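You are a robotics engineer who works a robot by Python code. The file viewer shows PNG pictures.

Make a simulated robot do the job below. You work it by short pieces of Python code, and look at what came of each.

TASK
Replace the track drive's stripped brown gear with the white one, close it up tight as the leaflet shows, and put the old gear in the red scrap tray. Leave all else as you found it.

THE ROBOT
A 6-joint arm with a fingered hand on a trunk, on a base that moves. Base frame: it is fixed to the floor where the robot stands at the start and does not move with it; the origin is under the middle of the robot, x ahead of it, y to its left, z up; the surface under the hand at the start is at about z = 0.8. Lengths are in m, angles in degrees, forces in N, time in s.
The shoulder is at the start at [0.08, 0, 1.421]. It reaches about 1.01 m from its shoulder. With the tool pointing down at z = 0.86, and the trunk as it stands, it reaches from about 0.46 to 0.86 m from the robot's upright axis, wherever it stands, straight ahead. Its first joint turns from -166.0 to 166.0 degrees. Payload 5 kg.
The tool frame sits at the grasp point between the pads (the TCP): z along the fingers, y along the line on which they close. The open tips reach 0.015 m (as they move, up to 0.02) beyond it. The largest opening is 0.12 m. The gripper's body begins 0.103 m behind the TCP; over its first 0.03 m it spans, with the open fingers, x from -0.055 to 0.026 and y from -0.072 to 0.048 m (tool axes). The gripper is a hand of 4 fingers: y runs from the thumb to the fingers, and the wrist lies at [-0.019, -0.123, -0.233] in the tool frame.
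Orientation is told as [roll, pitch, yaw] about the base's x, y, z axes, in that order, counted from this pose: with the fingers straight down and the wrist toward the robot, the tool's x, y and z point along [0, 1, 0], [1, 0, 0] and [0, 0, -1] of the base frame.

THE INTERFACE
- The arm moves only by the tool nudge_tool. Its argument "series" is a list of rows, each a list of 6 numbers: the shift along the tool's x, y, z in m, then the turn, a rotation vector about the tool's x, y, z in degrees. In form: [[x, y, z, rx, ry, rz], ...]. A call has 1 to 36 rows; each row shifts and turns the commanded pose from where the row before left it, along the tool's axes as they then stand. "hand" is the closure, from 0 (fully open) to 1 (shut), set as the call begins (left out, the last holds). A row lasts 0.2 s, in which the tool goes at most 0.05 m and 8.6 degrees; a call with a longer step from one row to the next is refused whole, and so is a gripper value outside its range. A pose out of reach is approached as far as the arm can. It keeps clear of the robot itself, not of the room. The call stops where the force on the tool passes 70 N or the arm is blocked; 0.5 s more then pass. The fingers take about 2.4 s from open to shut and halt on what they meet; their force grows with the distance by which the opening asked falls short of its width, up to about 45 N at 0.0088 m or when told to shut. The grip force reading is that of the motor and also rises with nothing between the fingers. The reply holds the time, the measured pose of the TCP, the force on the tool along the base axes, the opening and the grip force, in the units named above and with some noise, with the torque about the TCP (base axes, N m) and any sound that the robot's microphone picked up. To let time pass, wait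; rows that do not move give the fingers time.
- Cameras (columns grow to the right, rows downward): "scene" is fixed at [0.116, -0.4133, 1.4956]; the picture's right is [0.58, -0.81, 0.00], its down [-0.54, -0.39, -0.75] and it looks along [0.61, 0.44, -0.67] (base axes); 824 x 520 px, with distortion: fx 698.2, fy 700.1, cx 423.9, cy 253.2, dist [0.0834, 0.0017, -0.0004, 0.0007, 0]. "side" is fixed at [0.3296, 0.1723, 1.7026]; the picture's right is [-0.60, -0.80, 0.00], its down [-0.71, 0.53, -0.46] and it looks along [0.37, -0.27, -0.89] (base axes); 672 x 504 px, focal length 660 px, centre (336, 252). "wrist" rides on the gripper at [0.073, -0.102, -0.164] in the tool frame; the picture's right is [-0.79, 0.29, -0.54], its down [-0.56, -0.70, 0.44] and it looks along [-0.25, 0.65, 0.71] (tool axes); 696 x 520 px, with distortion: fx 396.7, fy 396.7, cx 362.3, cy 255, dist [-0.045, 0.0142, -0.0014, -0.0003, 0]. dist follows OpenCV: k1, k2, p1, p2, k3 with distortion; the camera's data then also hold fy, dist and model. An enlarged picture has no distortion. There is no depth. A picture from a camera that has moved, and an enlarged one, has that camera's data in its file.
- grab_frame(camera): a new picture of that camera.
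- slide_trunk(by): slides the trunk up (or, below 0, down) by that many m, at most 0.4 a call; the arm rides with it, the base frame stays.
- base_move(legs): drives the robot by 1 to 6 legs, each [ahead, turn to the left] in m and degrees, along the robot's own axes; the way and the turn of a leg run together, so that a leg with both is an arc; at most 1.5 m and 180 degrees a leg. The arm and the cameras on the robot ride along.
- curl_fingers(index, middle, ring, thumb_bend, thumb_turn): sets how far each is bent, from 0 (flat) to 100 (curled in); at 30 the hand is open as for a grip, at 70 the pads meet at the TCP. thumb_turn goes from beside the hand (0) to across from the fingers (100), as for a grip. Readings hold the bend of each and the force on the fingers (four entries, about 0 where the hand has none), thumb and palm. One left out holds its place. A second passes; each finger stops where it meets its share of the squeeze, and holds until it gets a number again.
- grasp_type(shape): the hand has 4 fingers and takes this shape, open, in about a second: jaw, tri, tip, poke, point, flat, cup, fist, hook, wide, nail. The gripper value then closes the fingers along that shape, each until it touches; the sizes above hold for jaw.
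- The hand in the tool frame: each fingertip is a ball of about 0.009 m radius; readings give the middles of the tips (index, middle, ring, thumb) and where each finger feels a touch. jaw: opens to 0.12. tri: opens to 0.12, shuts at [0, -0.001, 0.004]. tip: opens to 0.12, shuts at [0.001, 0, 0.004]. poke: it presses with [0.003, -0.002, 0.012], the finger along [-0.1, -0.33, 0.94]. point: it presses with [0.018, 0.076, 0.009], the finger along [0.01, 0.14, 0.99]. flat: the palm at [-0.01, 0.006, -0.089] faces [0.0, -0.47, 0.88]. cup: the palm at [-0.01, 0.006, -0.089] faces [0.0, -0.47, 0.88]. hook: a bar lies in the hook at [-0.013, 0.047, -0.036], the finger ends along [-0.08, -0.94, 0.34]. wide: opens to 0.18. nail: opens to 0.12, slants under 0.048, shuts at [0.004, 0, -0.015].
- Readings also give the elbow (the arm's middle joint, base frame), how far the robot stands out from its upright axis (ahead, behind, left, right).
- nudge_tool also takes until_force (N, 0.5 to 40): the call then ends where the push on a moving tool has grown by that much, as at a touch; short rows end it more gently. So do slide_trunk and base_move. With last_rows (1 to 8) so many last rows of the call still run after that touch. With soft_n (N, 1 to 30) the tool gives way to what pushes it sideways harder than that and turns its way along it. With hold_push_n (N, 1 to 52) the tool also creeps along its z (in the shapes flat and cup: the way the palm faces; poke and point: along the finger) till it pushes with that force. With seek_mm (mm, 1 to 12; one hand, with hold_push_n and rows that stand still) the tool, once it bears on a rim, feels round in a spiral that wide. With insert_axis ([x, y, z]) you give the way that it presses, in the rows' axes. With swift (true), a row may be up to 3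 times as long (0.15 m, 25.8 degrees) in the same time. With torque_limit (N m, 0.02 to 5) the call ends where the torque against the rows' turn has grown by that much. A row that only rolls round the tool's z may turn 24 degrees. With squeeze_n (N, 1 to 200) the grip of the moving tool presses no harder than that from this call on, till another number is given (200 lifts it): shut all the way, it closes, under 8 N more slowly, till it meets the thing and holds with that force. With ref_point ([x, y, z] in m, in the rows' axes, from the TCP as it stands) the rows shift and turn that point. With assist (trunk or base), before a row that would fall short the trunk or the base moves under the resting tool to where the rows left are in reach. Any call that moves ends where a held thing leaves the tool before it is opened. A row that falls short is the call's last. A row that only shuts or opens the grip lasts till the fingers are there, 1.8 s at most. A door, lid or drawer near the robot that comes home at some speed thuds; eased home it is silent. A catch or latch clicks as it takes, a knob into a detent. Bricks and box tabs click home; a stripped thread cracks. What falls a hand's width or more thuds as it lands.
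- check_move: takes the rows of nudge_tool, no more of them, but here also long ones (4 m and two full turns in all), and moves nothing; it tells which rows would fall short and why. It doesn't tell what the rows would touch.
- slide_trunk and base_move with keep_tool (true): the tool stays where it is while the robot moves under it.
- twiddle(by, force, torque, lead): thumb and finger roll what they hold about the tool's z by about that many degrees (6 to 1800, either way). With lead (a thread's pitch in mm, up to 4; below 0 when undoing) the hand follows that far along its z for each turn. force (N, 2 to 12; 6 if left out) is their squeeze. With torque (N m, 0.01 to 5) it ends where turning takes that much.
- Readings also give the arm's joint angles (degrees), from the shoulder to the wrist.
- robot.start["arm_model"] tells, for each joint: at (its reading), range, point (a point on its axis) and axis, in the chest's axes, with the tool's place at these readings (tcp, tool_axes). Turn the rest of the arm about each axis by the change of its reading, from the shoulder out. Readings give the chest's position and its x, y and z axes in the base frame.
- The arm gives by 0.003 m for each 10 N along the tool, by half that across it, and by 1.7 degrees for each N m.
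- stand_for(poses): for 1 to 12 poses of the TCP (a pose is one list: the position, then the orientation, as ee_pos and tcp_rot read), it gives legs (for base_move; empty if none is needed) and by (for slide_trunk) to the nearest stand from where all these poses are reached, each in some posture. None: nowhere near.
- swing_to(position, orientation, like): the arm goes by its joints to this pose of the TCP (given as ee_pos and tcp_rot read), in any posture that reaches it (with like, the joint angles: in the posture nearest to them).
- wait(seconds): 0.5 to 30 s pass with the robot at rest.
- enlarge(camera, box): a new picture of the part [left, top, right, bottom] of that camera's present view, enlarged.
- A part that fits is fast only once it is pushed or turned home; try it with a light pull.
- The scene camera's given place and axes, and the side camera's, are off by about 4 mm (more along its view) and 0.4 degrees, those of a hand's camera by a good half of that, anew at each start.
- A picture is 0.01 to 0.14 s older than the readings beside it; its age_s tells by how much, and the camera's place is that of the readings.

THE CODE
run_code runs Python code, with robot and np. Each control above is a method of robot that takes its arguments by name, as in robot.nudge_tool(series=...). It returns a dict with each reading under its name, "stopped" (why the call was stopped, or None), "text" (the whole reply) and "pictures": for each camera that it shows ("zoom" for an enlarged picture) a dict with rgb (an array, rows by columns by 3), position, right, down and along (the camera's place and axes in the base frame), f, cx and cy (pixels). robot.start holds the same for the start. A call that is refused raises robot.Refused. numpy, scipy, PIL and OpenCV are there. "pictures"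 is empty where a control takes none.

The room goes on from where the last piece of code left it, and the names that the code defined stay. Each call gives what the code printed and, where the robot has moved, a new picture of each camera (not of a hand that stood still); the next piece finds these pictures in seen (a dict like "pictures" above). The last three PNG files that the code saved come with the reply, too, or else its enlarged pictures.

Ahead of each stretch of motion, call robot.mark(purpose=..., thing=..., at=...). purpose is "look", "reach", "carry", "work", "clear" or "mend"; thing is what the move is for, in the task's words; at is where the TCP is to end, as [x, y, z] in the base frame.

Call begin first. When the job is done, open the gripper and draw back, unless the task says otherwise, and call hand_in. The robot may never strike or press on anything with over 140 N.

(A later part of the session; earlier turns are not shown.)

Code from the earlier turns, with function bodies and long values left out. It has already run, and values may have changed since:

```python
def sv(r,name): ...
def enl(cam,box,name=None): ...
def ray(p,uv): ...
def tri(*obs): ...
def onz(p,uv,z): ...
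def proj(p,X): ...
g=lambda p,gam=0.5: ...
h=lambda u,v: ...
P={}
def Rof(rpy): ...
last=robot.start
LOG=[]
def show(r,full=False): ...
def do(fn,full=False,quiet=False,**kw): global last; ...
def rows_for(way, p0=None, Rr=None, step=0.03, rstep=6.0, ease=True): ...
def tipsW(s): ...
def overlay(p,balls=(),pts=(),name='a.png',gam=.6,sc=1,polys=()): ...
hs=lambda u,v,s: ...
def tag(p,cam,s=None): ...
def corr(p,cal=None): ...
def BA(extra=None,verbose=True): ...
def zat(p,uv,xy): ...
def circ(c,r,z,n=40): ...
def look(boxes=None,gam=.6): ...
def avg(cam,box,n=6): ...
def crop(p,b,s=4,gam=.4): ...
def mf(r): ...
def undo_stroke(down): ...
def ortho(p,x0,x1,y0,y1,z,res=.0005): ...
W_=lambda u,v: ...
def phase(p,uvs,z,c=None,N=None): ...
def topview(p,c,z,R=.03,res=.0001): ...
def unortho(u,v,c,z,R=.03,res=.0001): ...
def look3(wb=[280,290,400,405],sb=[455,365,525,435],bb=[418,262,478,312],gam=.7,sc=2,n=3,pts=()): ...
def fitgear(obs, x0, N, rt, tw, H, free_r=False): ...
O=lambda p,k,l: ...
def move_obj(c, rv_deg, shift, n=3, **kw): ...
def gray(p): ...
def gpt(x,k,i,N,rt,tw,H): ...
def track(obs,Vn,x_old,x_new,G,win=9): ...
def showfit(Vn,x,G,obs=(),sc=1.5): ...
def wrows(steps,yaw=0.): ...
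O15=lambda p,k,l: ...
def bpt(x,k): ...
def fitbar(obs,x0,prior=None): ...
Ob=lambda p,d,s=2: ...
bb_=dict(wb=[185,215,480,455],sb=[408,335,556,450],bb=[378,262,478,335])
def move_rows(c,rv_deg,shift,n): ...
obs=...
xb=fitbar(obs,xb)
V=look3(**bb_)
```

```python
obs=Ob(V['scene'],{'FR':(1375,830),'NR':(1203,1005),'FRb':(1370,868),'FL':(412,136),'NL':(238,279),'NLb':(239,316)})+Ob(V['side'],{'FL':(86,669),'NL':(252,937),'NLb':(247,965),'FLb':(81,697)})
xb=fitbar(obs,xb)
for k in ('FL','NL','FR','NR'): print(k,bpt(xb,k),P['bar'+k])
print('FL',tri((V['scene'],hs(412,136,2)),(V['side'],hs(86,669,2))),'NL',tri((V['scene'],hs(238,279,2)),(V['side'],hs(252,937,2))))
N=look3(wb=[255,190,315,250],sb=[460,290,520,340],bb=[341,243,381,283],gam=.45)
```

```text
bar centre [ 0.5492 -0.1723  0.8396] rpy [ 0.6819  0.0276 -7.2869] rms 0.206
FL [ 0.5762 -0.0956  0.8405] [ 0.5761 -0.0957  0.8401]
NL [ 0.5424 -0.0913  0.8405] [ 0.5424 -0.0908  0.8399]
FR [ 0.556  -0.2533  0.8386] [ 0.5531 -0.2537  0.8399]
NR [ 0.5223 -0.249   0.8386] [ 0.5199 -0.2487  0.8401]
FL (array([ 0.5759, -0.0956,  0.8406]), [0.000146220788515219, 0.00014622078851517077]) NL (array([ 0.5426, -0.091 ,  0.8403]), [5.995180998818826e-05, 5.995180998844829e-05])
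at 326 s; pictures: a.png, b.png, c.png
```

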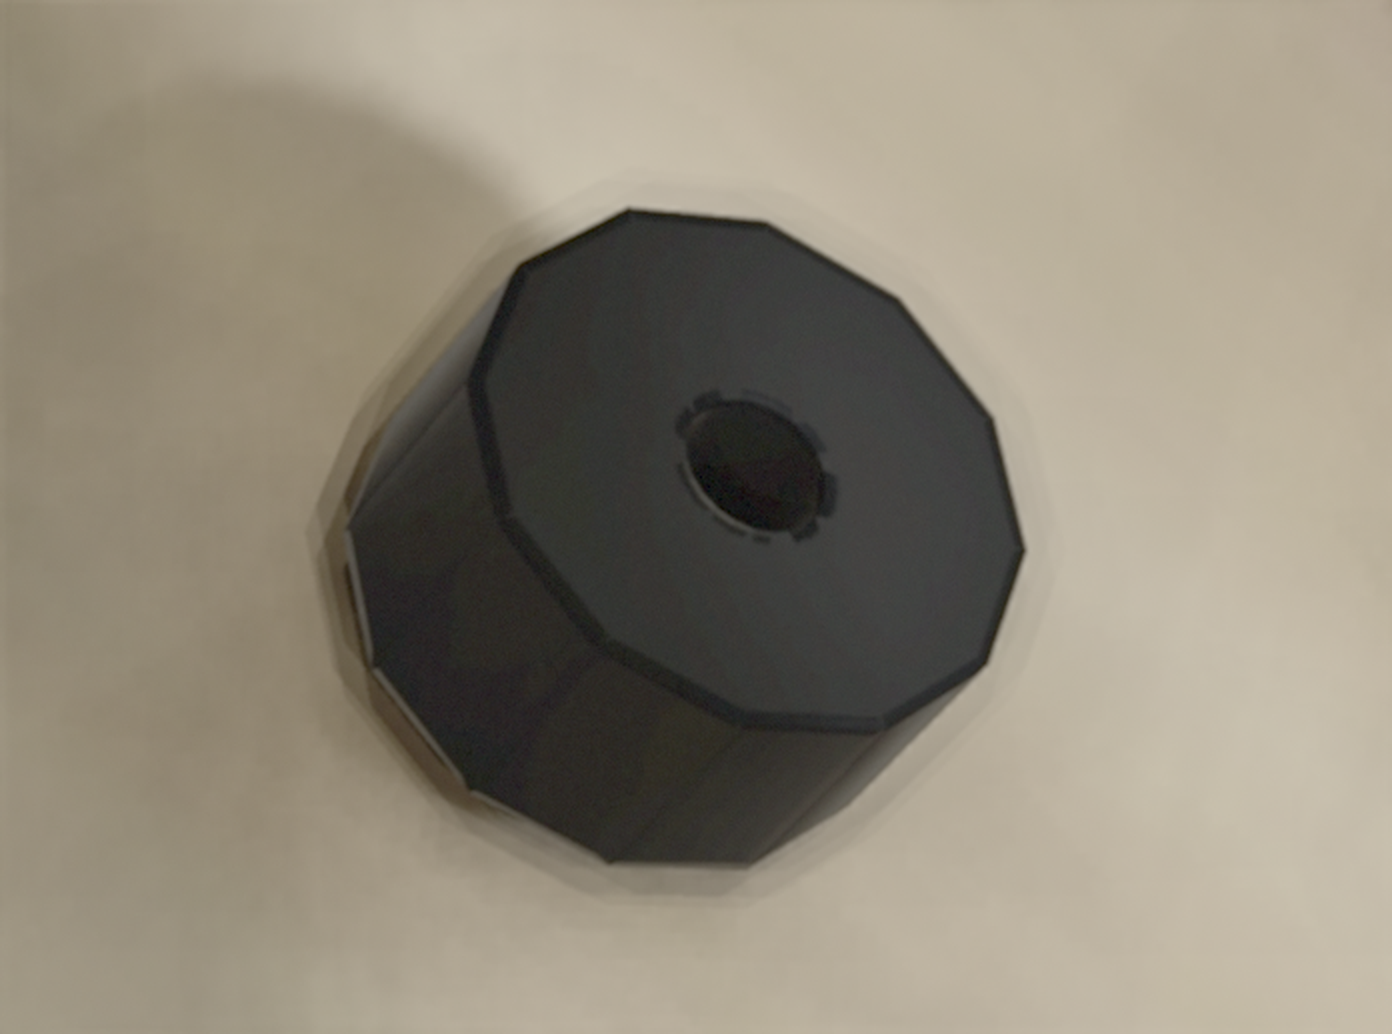

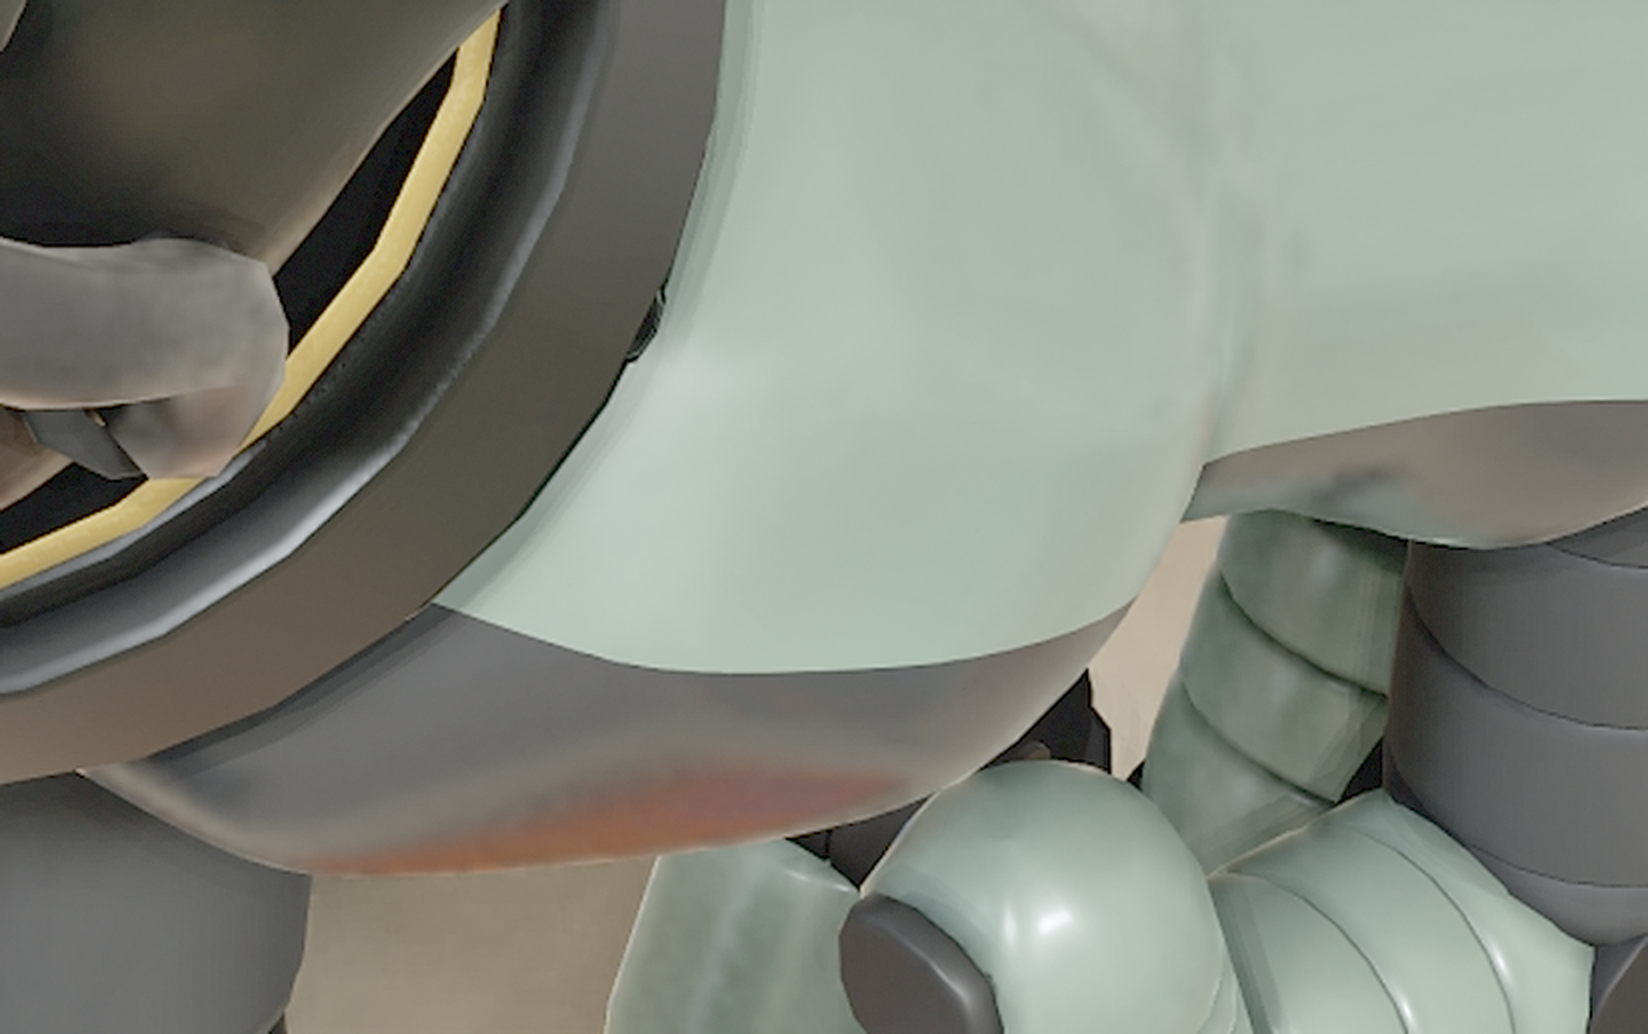

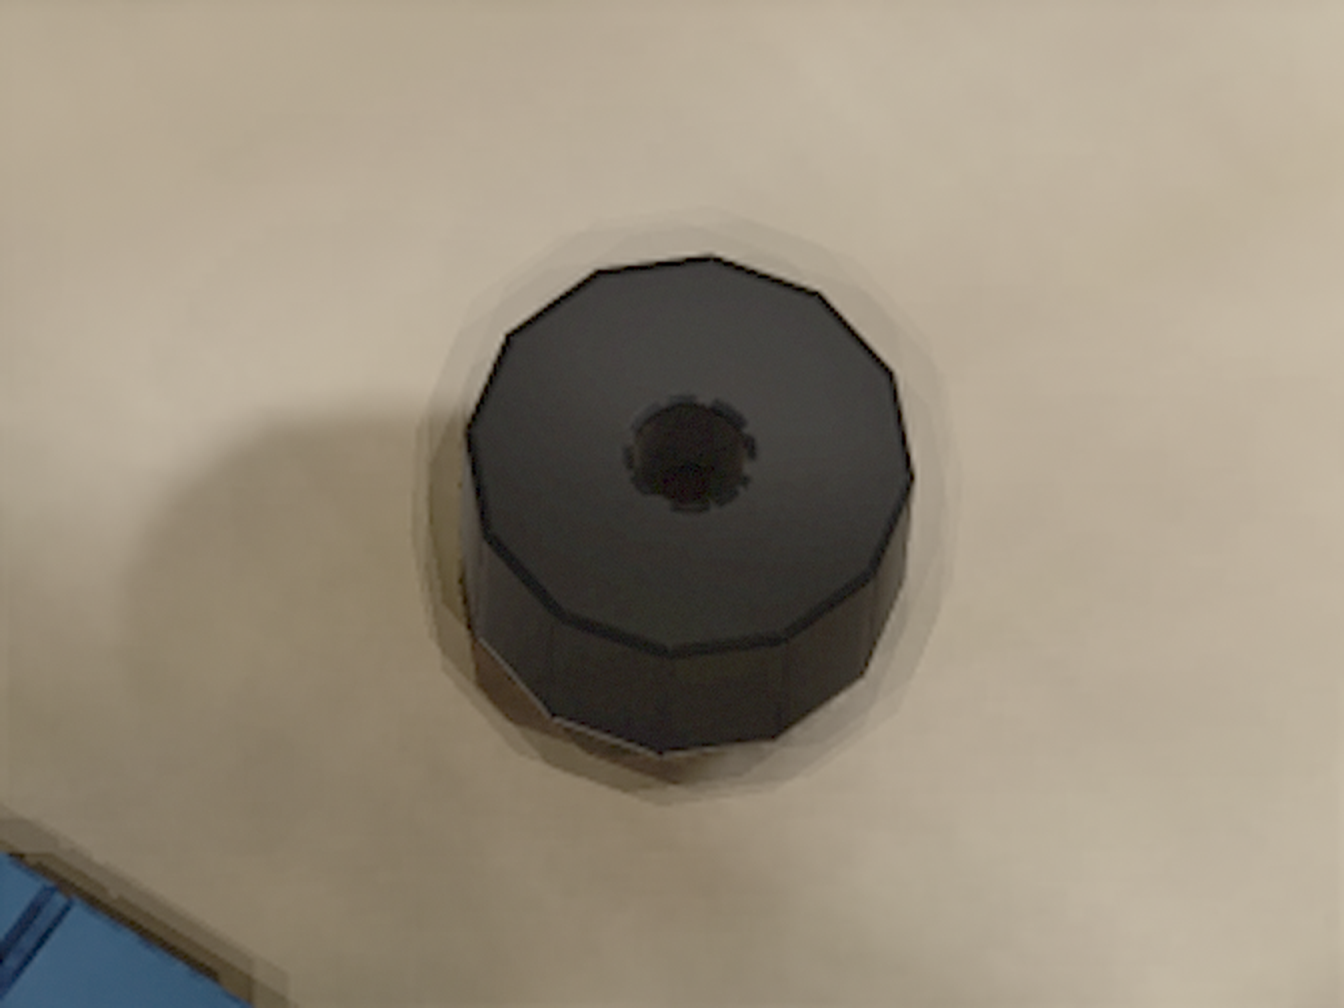

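```python
for k,uv in (('FR',(1375,830)),('NR',(1203,1005))): print(k,onz(V['scene'],hs(*uv,2),0.840))
c,_=tri((N['wrist'],hs(755,466,2)),(N['side'],hs(691,455,2)));print(c,_)
for z in (0.8215,0.822): print(onz(N['side'],hs(691,455,2),z),onz(N['wrist'],hs(755,466,2),z))
cn=onz(N['side'],hs(691,455,2),0.8217)
for uv in [(712,257),(820,292),(893,373),(915,477),(467,432),(507,336),(597,269)]:
    q=onz(N['side'],hs(*uv,2),0.8212)-cn;print(np.round(np.hypot(*q[:2])*1000,2),np.round(np.degrees(np.arctan2(q[1],q[0]))%30,1))
for fn,kw,r in LOG:
    if r.get('shape')=='tip' and r['time_s']<175 and r['time_s']>120: print(fn,{k:v for k,v in kw.items() if k!='series'},r['time_s'],r['ee_pos'],r['tcp_rot'],r['gripper_width'],r['force'],r.get('stopped'))
```

```text
FR [ 0.555  -0.2539  0.84  ]
NR [ 0.5214 -0.2492  0.84  ]
[ 0.6628 -0.1229  0.8255] [2.1269959111948925e-05, 2.1269959111971073e-05]
[ 0.6643 -0.1242  0.8215] [ 0.6662 -0.1237  0.8215]
[ 0.6642 -0.1241  0.822 ] [ 0.6658 -0.1236  0.822 ]
13.57 17.1
13.66 18.1
13.42 18.7
13.33 18.3
13.37 15.9
13.54 16.3
13.76 16.4
at 326 s; pictures: none, as the robot has not moved
```

```python
for fn,kw,r in LOG:
    if r['time_s']<150 and (r.get('shape')=='tip'): print(fn,{k:v for k,v in kw.items() if k!='series'},len(kw.get('series',[])),r['time_s'],r['ee_pos'],r['tcp_rot'],r['gripper_width'],r['finger_force'],r['force'],r['wrist_torque'],r.get('stopped'))
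for fn,kw,r in LOG:
    if fn=='twiddle': print(r['text'][:400]);print('--')
```

```text
grasp_type {'shape': 'tip'} 0 0.9 [0.5394, 0.1144, 0.93] [0.1, 0.1, -0.1] 0.1161 0.0 [-0.6, 1.0, 0.3] [0.01, -0.01, -0.01] None
nudge_tool {'hand': 0.58} 9 3.2 [0.5508, -0.1563, 0.8965] [0.2, 0.0, -8.4] 0.0496 0.0 [-0.6, 0.5, -1.3] [0.05, -0.03, -0.03] None
nudge_tool {'hand': 0.67} 4 4.5 [0.5517, -0.1541, 0.8555] [-0.2, -0.1, -8.5] 0.0407 0.2 [0.3, -0.4, 0.7] [0.01, 0.03, 0.05] None
nudge_tool {'hand': 0.73} 1 5.1 [0.5517, -0.1554, 0.8572] [-0.2, -0.2, -8.5] 0.0328 0.0 [0.9, 0.1, 1.0] [-0.05, -0.02, 0.0] None
twiddle {'by': -360, 'lead': -1.5, 'force': 8} 0 49.6 [0.5511, -0.1536, 0.8601] [-0.4, -0.1, 51.5] 0.0298 0.0 [-1.0, -0.3, 0.0] [0.01, 0.0, 0.02] None
twiddle {'by': -1080, 'lead': -1.0, 'force': 8} 0 115.3 [0.5515, -0.153, 0.8627] [-1.2, -0.1, 71.6] 0.0259 0.0 [-0.5, -0.1, 0.7] [-0.02, 0.01, 0.02] None
time_s: 49.6
ee_pos: [0.5511, -0.1536, 0.8601]
tcp_rot: [-0.4, -0.1, 51.5]
force: [-1.0, -0.3, 0.0]
mean force: [-0.01, 0.26, 0.0]
wrist_torque: [0.01, 0.0, 0.02]
gripper_width: 0.0298
finger_force: 0.0
shape: tip
bend: [57.0, 93.0, 95.0, 60.0, 100.0]
finger forces: [0.0, 0.0, 0.0, 0.1, 0.0, 0.0]
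fingertips: [[0.0009, 0.0262, 0.0055], [-0.0115, -0.005, -0.0555], [-0.0332, -0.0086, -0.066], [-0.000
--
time_s: 115.3
ee_pos: [0.5515, -0.153, 0.8627]
tcp_rot: [-1.2, -0.1, 71.6]
force: [-0.5, -0.1, 0.7]
mean force: [-0.25, -0.02, -0.12]
wrist_torque: [-0.02, 0.01, 0.02]
gripper_width: 0.0259
finger_force: 0.0
shape: tip
bend: [59.0, 93.0, 95.0, 61.0, 100.0]
finger forces: [0.0, 0.1, 0.1, 0.0, 0.1, 0.1]
fingertips: [[0.0005, 0.0241, 0.005], [-0.0115, -0.005, -0.0555], [-0.0332, -0.0086, -0.066], [-0
--
time_s: 191.1
ee_pos: [0.5507, -0.155, 0.8633]
tcp_rot: [-1.0, -2.0, 6.4]
force: [0.2, -1.1, 0.3]
mean force: [-0.25, 0.0, 0.13]
wrist_torque: [-0.01, 0.04, 0.04]
gripper_width: 0.0278
finger_force: 0.2
shape: tip
bend: [59.0, 94.0, 95.0, 60.0, 100.0]
finger forces: [0.0, 0.0, 0.0, 0.1, 0.0, 0.0]
fingertips: [[0.0005, 0.0241, 0.005], [-0.0114, -0.0052, -0.0568], [-0.0332, -0.0086, -0.066], [-0.000
--
at 326 s; pictures: none, as the robot has not moved
```

```python
for fn,kw,r in LOG:
    if 115<r['time_s']<235 and (r.get('shape')=='tip'): print(fn,{k:v for k,v in kw.items() if k!='series'},len(kw.get('series',[])),r['time_s'],r['ee_pos'],r['tcp_rot'],r['gripper_width'],r['finger_force'],r['force'],r['wrist_torque'],r.get('stopped'))
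for fn,kw,r in LOG:
    if fn=='twiddle': print(r['text'][-700:]);print('--')
```

```text
twiddle {'by': -1080, 'lead': -1.0, 'force': 8} 0 115.3 [0.5515, -0.153, 0.8627] [-1.2, -0.1, 71.6] 0.0259 0.0 [-0.5, -0.1, 0.7] [-0.02, 0.01, 0.02] None
twiddle {'by': -1800, 'lead': -1.0, 'force': 8} 0 191.1 [0.5507, -0.155, 0.8633] [-1.0, -2.0, 6.4] 0.0278 0.2 [0.2, -1.1, 0.3] [-0.01, 0.04, 0.04] None
nudge_tool {'hand': 0.69} 12 193.9 [0.5517, -0.1554, 0.8602] [-0.1, -0.3, -85.1] 0.0327 0.0 [1.4, 0.0, -0.7] [-0.06, 0.03, 0.02] None
nudge_tool {'hand': 1, 'squeeze_n': 8} 1 195.2 [0.5515, -0.1558, 0.8603] [-0.3, -0.3, -85.0] 0.0195 8.2 [0.1, -1.7, -0.5] [-0.02, -0.01, -0.02] None
nudge_tool {} 14 198.2 [0.5526, -0.1538, 0.8608] [0.3, -0.1, 65.3] 0.0185 8.3 [3.4, 1.2, 0.2] [0.02, 0.0, -0.05] None
nudge_tool {} 4 199.1 [0.5527, -0.1538, 0.8611] [0.4, -0.1, 65.2] 0.0185 7.9 [3.1, 1.0, -1.3] [0.0, -0.03, 0.02] None
nudge_tool {'hand': 0.67} 10 201.6 [0.5506, -0.1546, 0.8618] [0.2, -0.1, -85.0] 0.0402 0.0 [0.0, 0.7, -0.5] [0.0, 0.05, 0.0] None
nudge_tool {'hand': 1, 'squeeze_n': 8} 1 203.2 [0.5512, -0.1551, 0.8607] [-0.2, 0.1, -84.8] 0.0216 7.6 [-0.4, 0.6, -0.1] [-0.04, -0.01, 0.02] None
nudge_tool {} 16 206.7 [0.5515, -0.1543, 0.8623] [0.1, 0.1, 65.3] 0.0216 7.8 [0.9, 0.4, -0.4] [0.01, -0.01, 0.0] None
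nudge_tool {'until_force': 4} 6 208.2 [0.55, -0.1553, 0.8882] [-0.1, 0.1, 65.1] 0.0216 8.0 [0.2, -0.1, -0.1] [0.04, 0.0, -0.01] None
nudge_tool {} 14 211.5 [0.6662, -0.1243, 0.8222] [0.0, 0.3, -8.6] 0.0215 8.2 [1.0, 0.5, -0.5] [0.03, -0.02, 0.02] None
nudge_tool {'until_force': 1.5} 7 212.9 [0.6656, -0.1244, 0.8177] [0.0, 0.2, -8.6] 0.0198 8.0 [0.8, 0.8, 0.6] [-0.01, 0.03, 0.03] stopped in row 4: the force on the tool changed by as much as was asked; the commanded pose now lies on the row's line, as far along as the tool got
nudge_tool {'hand': 0.66} 1 214.6 [0.6655, -0.1255, 0.8171] [0.0, 0.3, -8.6] 0.0396 0.1 [0.0, 0.3, -0.6] [0.0, 0.01, -0.01] None
nudge_tool {} 9 216.9 [0.5484, -0.1713, 0.8853] [0.2, -0.4, -8.1] 0.0396 0.1 [-0.1, -0.1, -0.7] [0.02, -0.03, 0.02] None
1.0, -0.3, 0.0]
mean force: [-0.01, 0.26, 0.0]
wrist_torque: [0.01, 0.0, 0.02]
gripper_width: 0.0298
finger_force: 0.0
shape: tip
bend: [57.0, 93.0, 95.0, 60.0, 100.0]
finger forces: [0.0, 0.0, 0.0, 0.1, 0.0, 0.0]
fingertips: [[0.0009, 0.0262, 0.0055], [-0.0115, -0.005, -0.0555], [-0.0332, -0.0086, -0.066], [-0.0006, -0.0269, 0.0046]]
joint angles: [32.6, 15.7, 0.0, 89.9, 37.3, -98.5, -76.1]
elbow: [0.2042, -0.0794, 1.042]
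trunk travel left (down, up): [-0.7, 0.14]
robot x, y, heading: [0.0018, 0.001, -0.0]
stands out: [0.621, 0.296, 0.338, 0.338]
chest position: [0.0001, -0.0007, 1.4194]
chest axes: [[1.0, 0.0, 0.0], [0.0, 1.0, 0.0001], [0.0, -0.0001, 1.0]]
fingers rolled: -360.0
strokes: 4
--
.7]
mean force: [-0.25, -0.02, -0.12]
wrist_torque: [-0.02, 0.01, 0.02]
gripper_width: 0.0259
finger_force: 0.0
shape: tip
bend: [59.0, 93.0, 95.0, 61.0, 100.0]
finger forces: [0.0, 0.1, 0.1, 0.0, 0.1, 0.1]
fingertips: [[0.0005, 0.0241, 0.005], [-0.0115, -0.005, -0.0555], [-0.0332, -0.0086, -0.066], [-0.0007, -0.0255, 0.0039]]
joint angles: [31.6, 21.4, 0.0, 81.6, 38.3, -107.3, -93.3]
elbow: [0.2376, -0.0971, 1.0548]
trunk travel left (down, up): [-0.7, 0.14]
robot x, y, heading: [0.0018, 0.001, -0.0]
stands out: [0.615, 0.296, 0.338, 0.34]
chest position: [0.0001, -0.0007, 1.4194]
chest axes: [[1.0, 0.0, -0.0001], [0.0, 1.0, 0.0001], [0.0001, -0.0001, 1.0]]
fingers rolled: -500.0
strokes: 6
--
[0.2, -1.1, 0.3]
mean force: [-0.25, 0.0, 0.13]
wrist_torque: [-0.01, 0.04, 0.04]
gripper_width: 0.0278
finger_force: 0.2
shape: tip
bend: [59.0, 94.0, 95.0, 60.0, 100.0]
finger forces: [0.0, 0.0, 0.0, 0.1, 0.0, 0.0]
fingertips: [[0.0005, 0.0241, 0.005], [-0.0114, -0.0052, -0.0568], [-0.0332, -0.0086, -0.066], [-0.0008, -0.0252, 0.0044]]
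joint angles: [28.2, 2.4, 0.0, 106.8, 20.8, -76.2, -33.9]
elbow: [0.1273, -0.025, 1.0178]
trunk travel left (down, up): [-0.7, 0.14]
robot x, y, heading: [0.0018, 0.001, -0.0]
stands out: [0.603, 0.296, 0.338, 0.338]
chest position: [0.0, -0.0007, 1.4194]
chest axes: [[1.0, 0.0, 0.0], [0.0, 1.0, 0.0001], [0.0, -0.0001, 1.0]]
fingers rolled: -416.0
strokes: 7
--
at 326 s; pictures: none, as the robot has not moved
```

```python
robot.mark(purpose='reach',thing='thumb nut',at=[0.6652,-0.1242,0.818])
r=do('grasp_type',shape='tip')
rows=rows_for([([0.63,-0.138,0.888],[0,0,0],0.02),([0.656,-0.127,0.874],[0,0,2.3],0.016),([0.6652,-0.1242,0.852],[0,0,2.3],0.013),([0.6652,-0.1242,0.828],None,0.012),([0.6652,-0.1242,0.8182],None,0.005)])
print(len(rows))
r=do('nudge_tool',series=rows,hand=0.65,full=True)
N=look3(wb=[290,270,400,390],sb=[455,290,525,350],bb=[331,233,391,293],gam=.55)
```

```text
stopped=None | time_s=327.0 | ee_pos=[0.5592, -0.1661, 0.8926] | tcp_rot=[-2.0, -0.2, -7.2] | force=[0.4, 0.2, -0.7] | wrist_torque=[0.02, -0.01, 0.02] | gripper_width=0.1104 | finger_force=0.0
12
stopped=None | time_s=330.0 | ee_pos=[0.6654, -0.1239, 0.8183] | tcp_rot=[-0.3, -0.1, 1.9] | force=[0.3, 0.6, -0.2] | wrist_torque=[0.02, 0.01, 0.04] | gripper_width=0.0419 | finger_force=0.0
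time_s: 330.0
ee_pos: [0.6654, -0.1239, 0.8183]
tcp_rot: [-0.3, -0.1, 1.9]
force: [0.3, 0.6, -0.2]
wrist_torque: [0.02, 0.01, 0.04]
gripper_width: 0.0419
finger_force: 0.0
shape: tip
bend: [55.0, 93.0, 95.0, 56.0, 100.0]
finger forces: [0.0, 0.1, 0.0, 0.1, 0.1, 0.0]
fingertips: [[0.0, 0.0303, 0.005], [-0.0106, -0.004, -0.0555], [-0.0327, -0.0086, -0.0655], [-0.0004, -0.0309, 0.0027]]
joint angles: [17.6, 15.2, 0.0, 83.5, 12.8, -63.7, -21.7]
elbow: [0.2162, -0.0447, 1.0345]
joints allow a turn about the tool's z of: [130.0, -80.0]
trunk travel left (down, up): [-0.7, 0.14]
robot x, y, heading: [0.0018, 0.001, -0.0]
stands out: [0.725, 0.296, 0.338, 0.338]
chest position: [-0.0002, -0.001, 1.4199]
chest axes: [[1.0, 0.0, -0.0001], [0.0, 1.0, 0.0], [0.0001, 0.0, 1.0]]
at 330 s; pictures: scene, wrist, side, a.png, b.png, c.png
```

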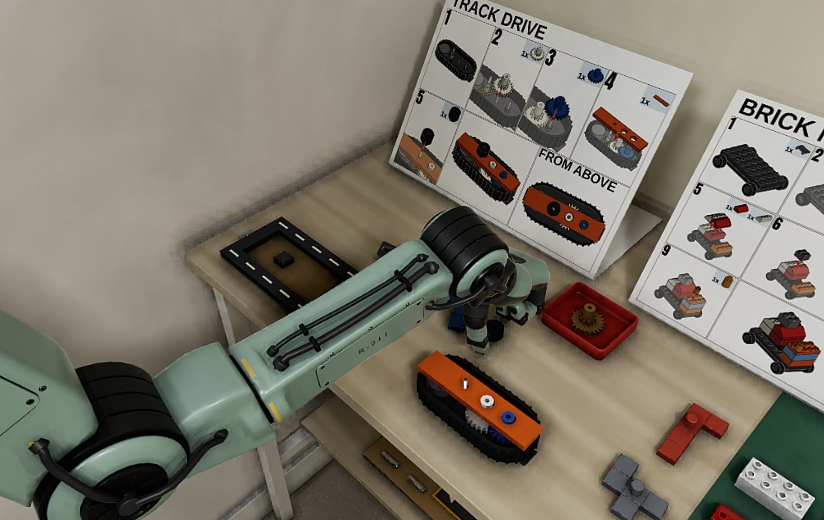

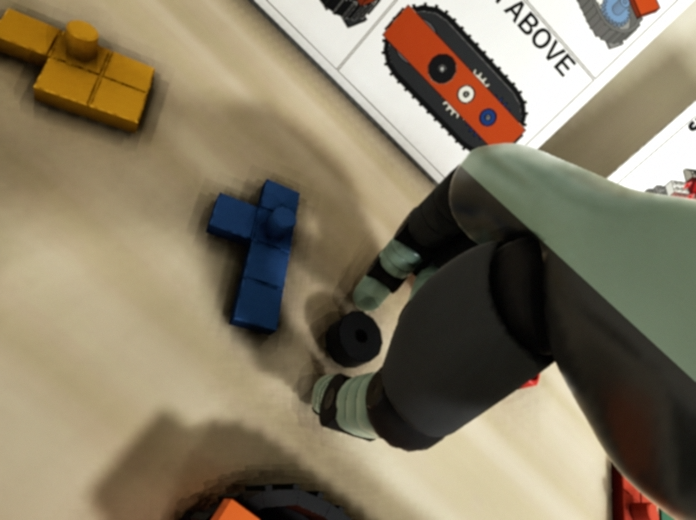

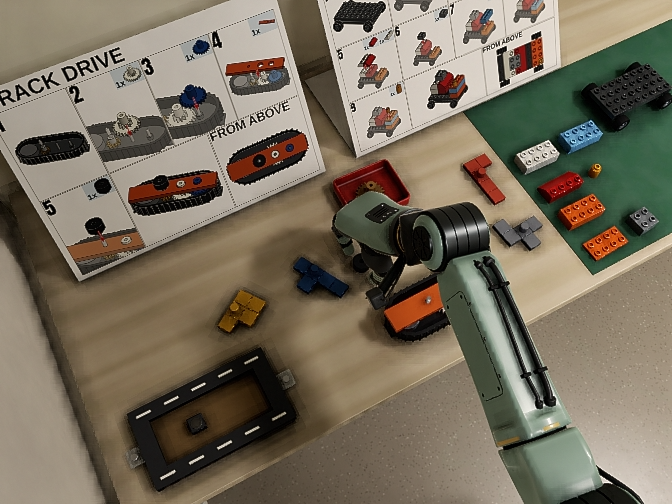

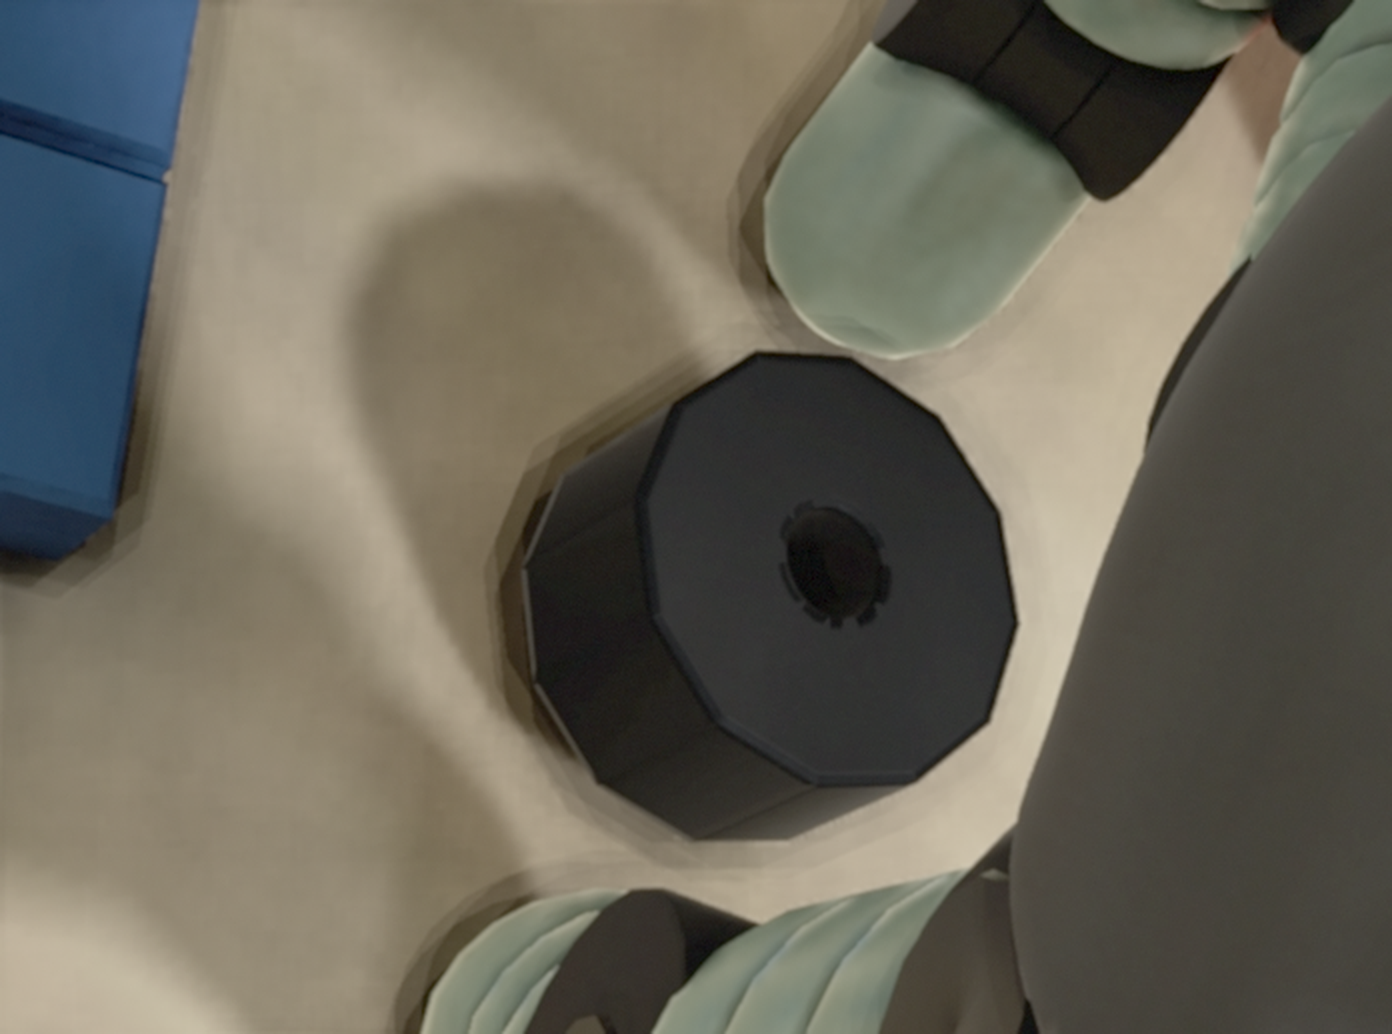

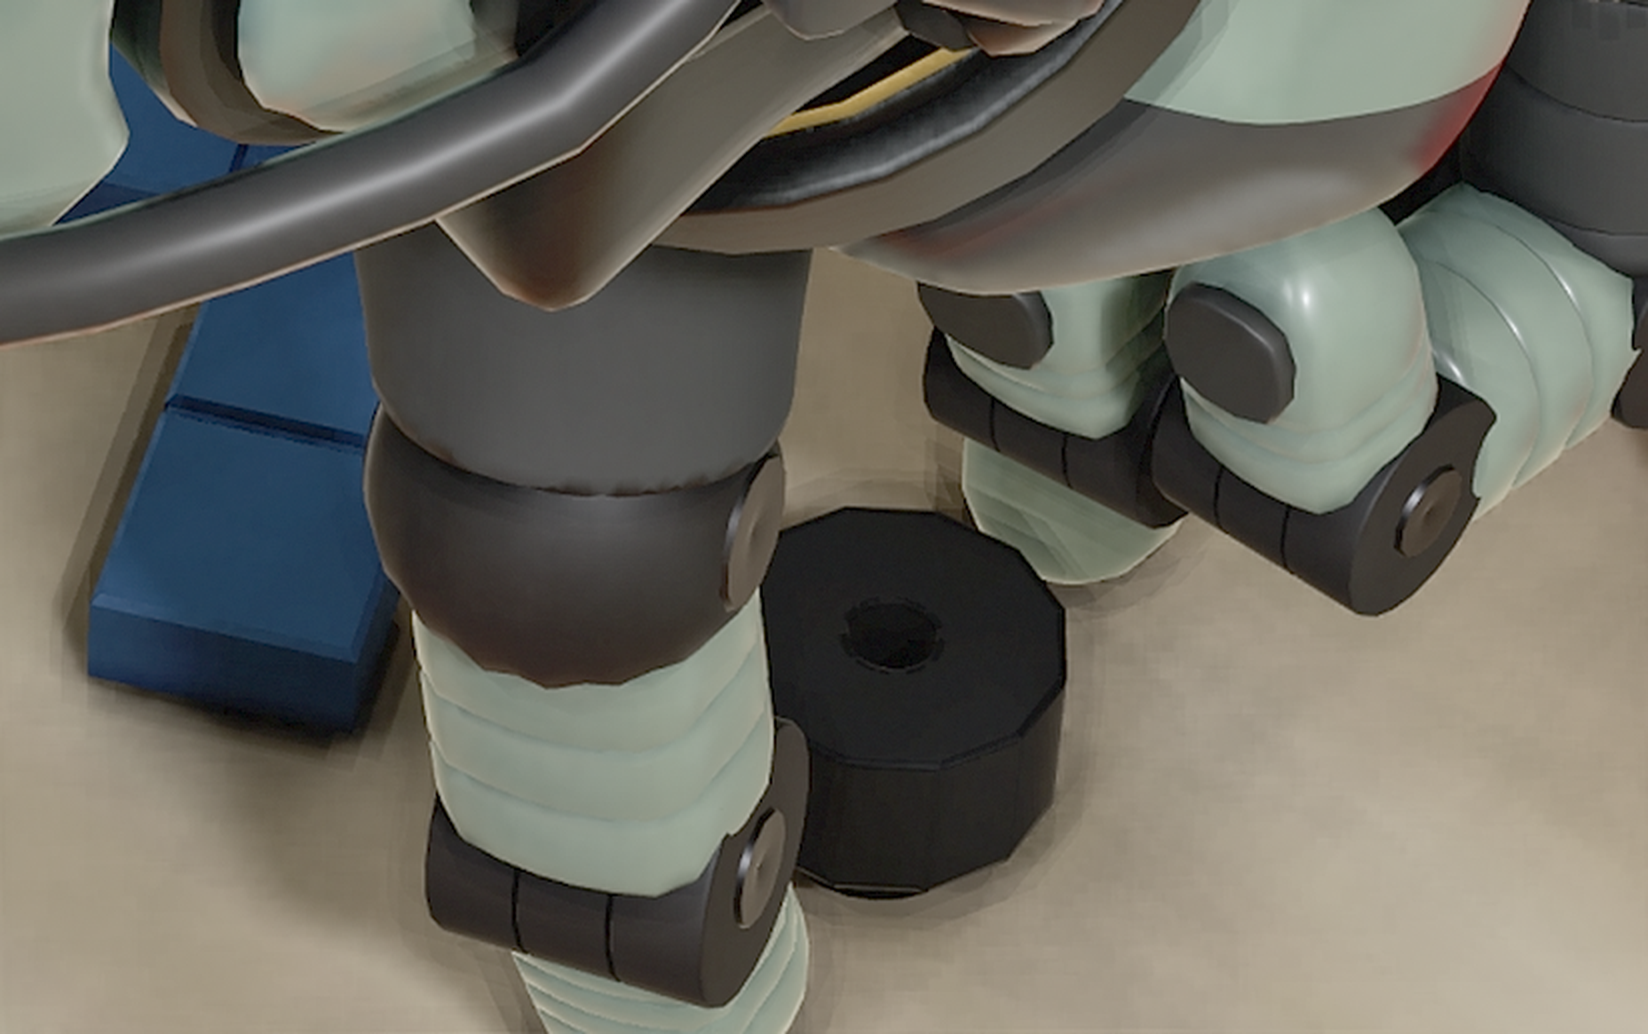

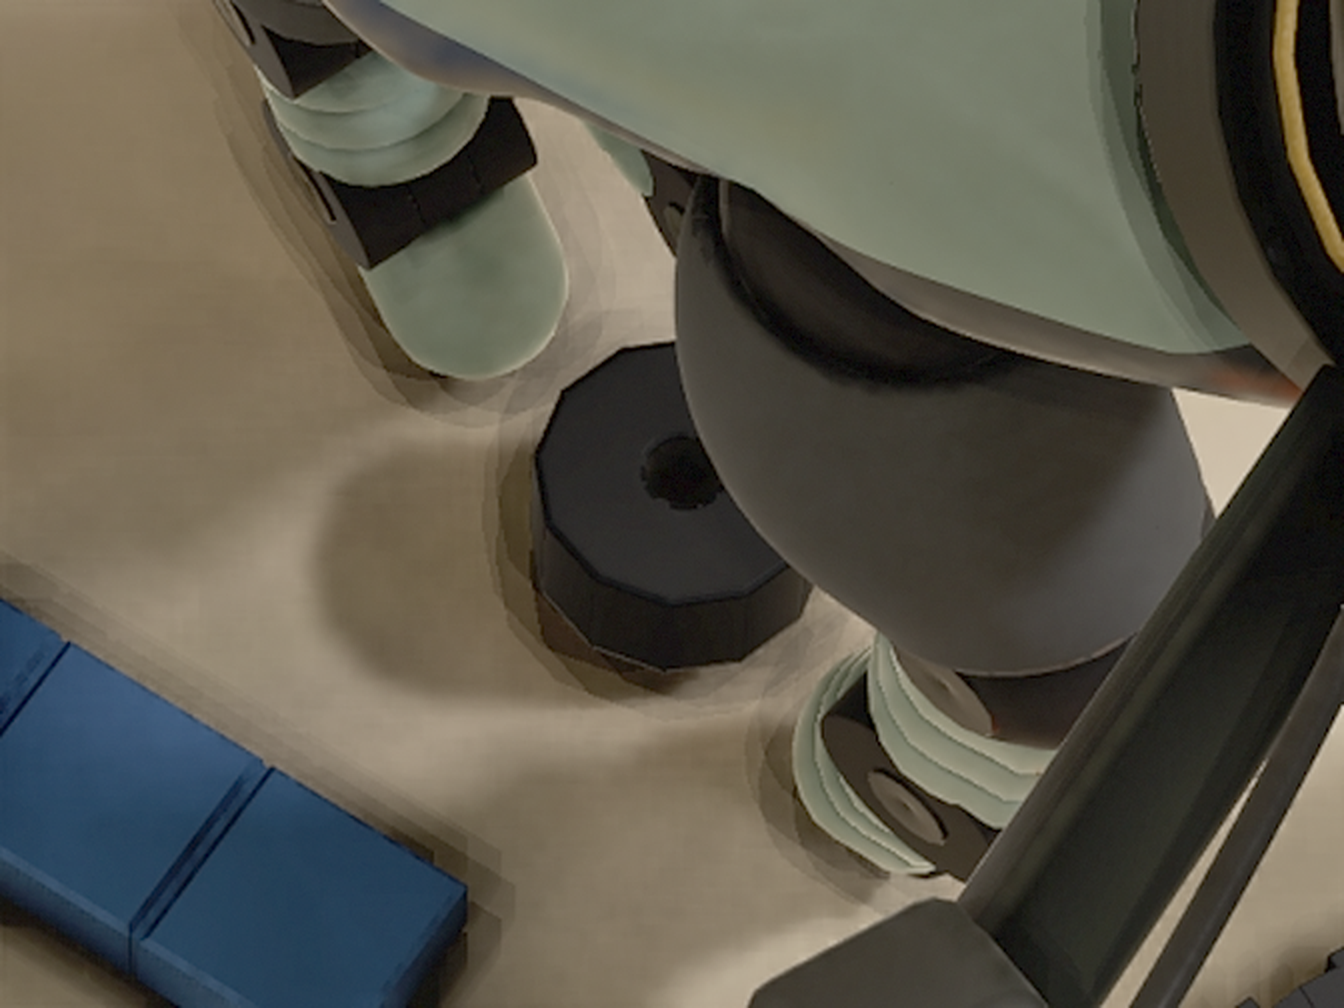

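```python
c,_=tri((N['scene'],hs(892,634,2)),(N['side'],hs(684,472,2)));print('fixed',c,_)
cw=onz(N['wrist'],hs(834,564,2),c[2]);print('wrist',cw)
Rc=Rof(last['tcp_rot']);print('in tool (fixed)',Rc.T@(c-last['ee_pos']),'(wrist)',Rc.T@(cw-last['ee_pos']))
tips=[np.array(last['ee_pos'])+Rc@np.array(t) for t in (last['fingertips'][0],last['fingertips'][3])]
for k,nm in (('wrist','a.png'),('scene','b.png'),('side','c.png')): overlay(N[k],balls=[(t,0.009) for t in tips],name=nm,gam=.55,sc=1)
```

```text
fixed [ 0.6646 -0.1243  0.8213] [0.00023139787377662112, 0.00023139787377639178]
wrist [ 0.6656 -0.1234  0.8213]
in tool (fixed) [-0.0004 -0.0008 -0.003 ] (wrist) [ 0.0005  0.0002 -0.003 ]
at 330 s; pictures: a.png, b.png, c.png
```

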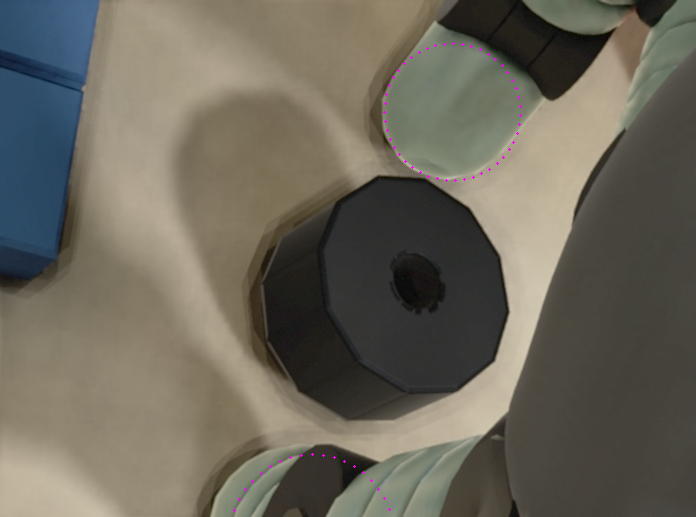

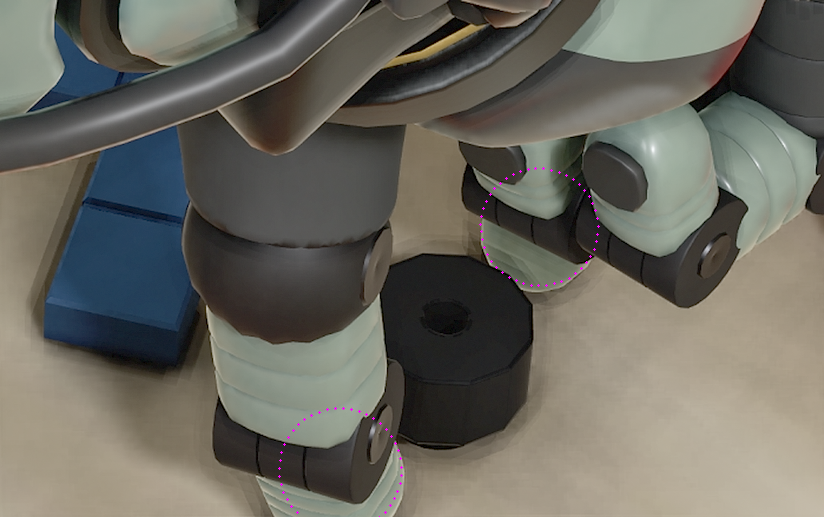

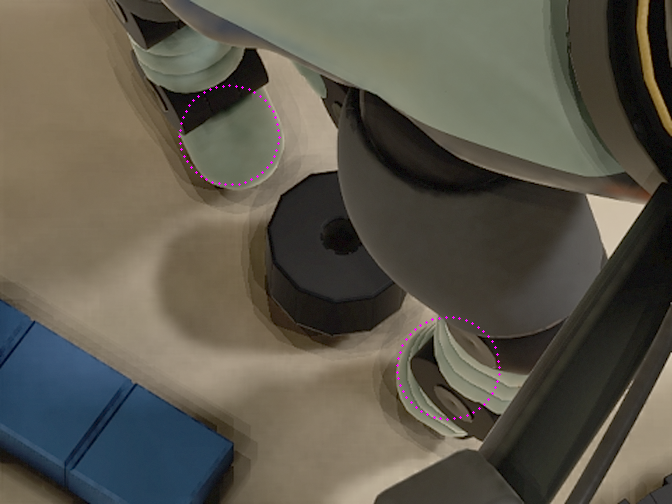

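```python
r=do('nudge_tool',series=[[0]*6],hand=1,squeeze_n=8)
print(r['touch'] if 'touch' in r else '')
assert 0.016<r['gripper_width']<0.027
robot.mark(purpose='carry',thing='thumb nut',at=[0.5513,-0.1543,0.876])
rows=rows_for([([0.6654,-0.124,0.830],None,0.006),([0.660,-0.1255,0.860],None,0.015),([0.640,-0.131,0.882],None,0.016),([0.575,-0.148,0.887],[0,0,0],0.02),([0.555,-0.1533,0.884],[0,0,0],0.011),([0.5513,-0.1543,0.8765],[0,0,0],0.004)])
print(len(rows))
r=do('nudge_tool',series=rows,full=True)
nb_={'wb':[290,280,400,400],'sb':[435,345,500,405],'bb':[400,268,460,323]}
N=look3(**nb_,gam=.55)
```

```text
stopped=None | time_s=331.7 | ee_pos=[0.6655, -0.1242, 0.8183] | tcp_rot=[-0.3, -0.1, 1.9] | force=[0.4, -0.3, -0.9] | wrist_torque=[0.01, 0.02, 0.0] | gripper_width=0.0212 | finger_force=8.4
[[0.0015, 0.0107, 0.0059], None, None, [-0.0017, -0.014, 0.0026]]
16
stopped=None | time_s=335.2 | ee_pos=[0.5526, -0.1547, 0.8759] | tcp_rot=[0.2, 0.5, 0.1] | force=[-1.1, -0.4, 0.1] | wrist_torque=[-0.01, 0.0, -0.04] | gripper_width=0.0213 | finger_force=7.9
time_s: 335.2
ee_pos: [0.5526, -0.1547, 0.8759]
tcp_rot: [0.2, 0.5, 0.1]
force: [-1.1, -0.4, 0.1]
wrist_torque: [-0.01, 0.0, -0.04]
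gripper_width: 0.0213
finger_force: 7.9
shape: tip
bend: [64.0, 100.0, 100.0, 62.0, 100.0]
finger forces: [7.4, 0.0, 0.0, 0.1, 7.5, 0.0]
fingertips: [[0.0002, 0.0177, 0.0049], [-0.0113, -0.0026, -0.0693], [-0.0327, -0.0056, -0.0779], [0.0, -0.022, 0.0028]]
touch: [[0.0018, 0.0119, 0.0053], -, -, [0.0, -0.0135, 0.0031]]
joint angles: [26.6, 3.5, 0.0, 108.9, 15.9, -79.4, -24.9]
elbow: [0.135, -0.0282, 1.0173]
joints allow a turn about the tool's z of: [110.0, -80.0]
trunk travel left (down, up): [-0.7, 0.14]
robot x, y, heading: [0.0018, 0.001, -0.0]
stands out: [0.605, 0.296, 0.338, 0.338]
chest position: [-0.0004, -0.0009, 1.4199]
chest axes: [[1.0, 0.0, 0.0], [0.0, 1.0, 0.0], [0.0, 0.0, 1.0]]
at 335 s; pictures: scene, wrist, side, a.png, b.png, c.png
```

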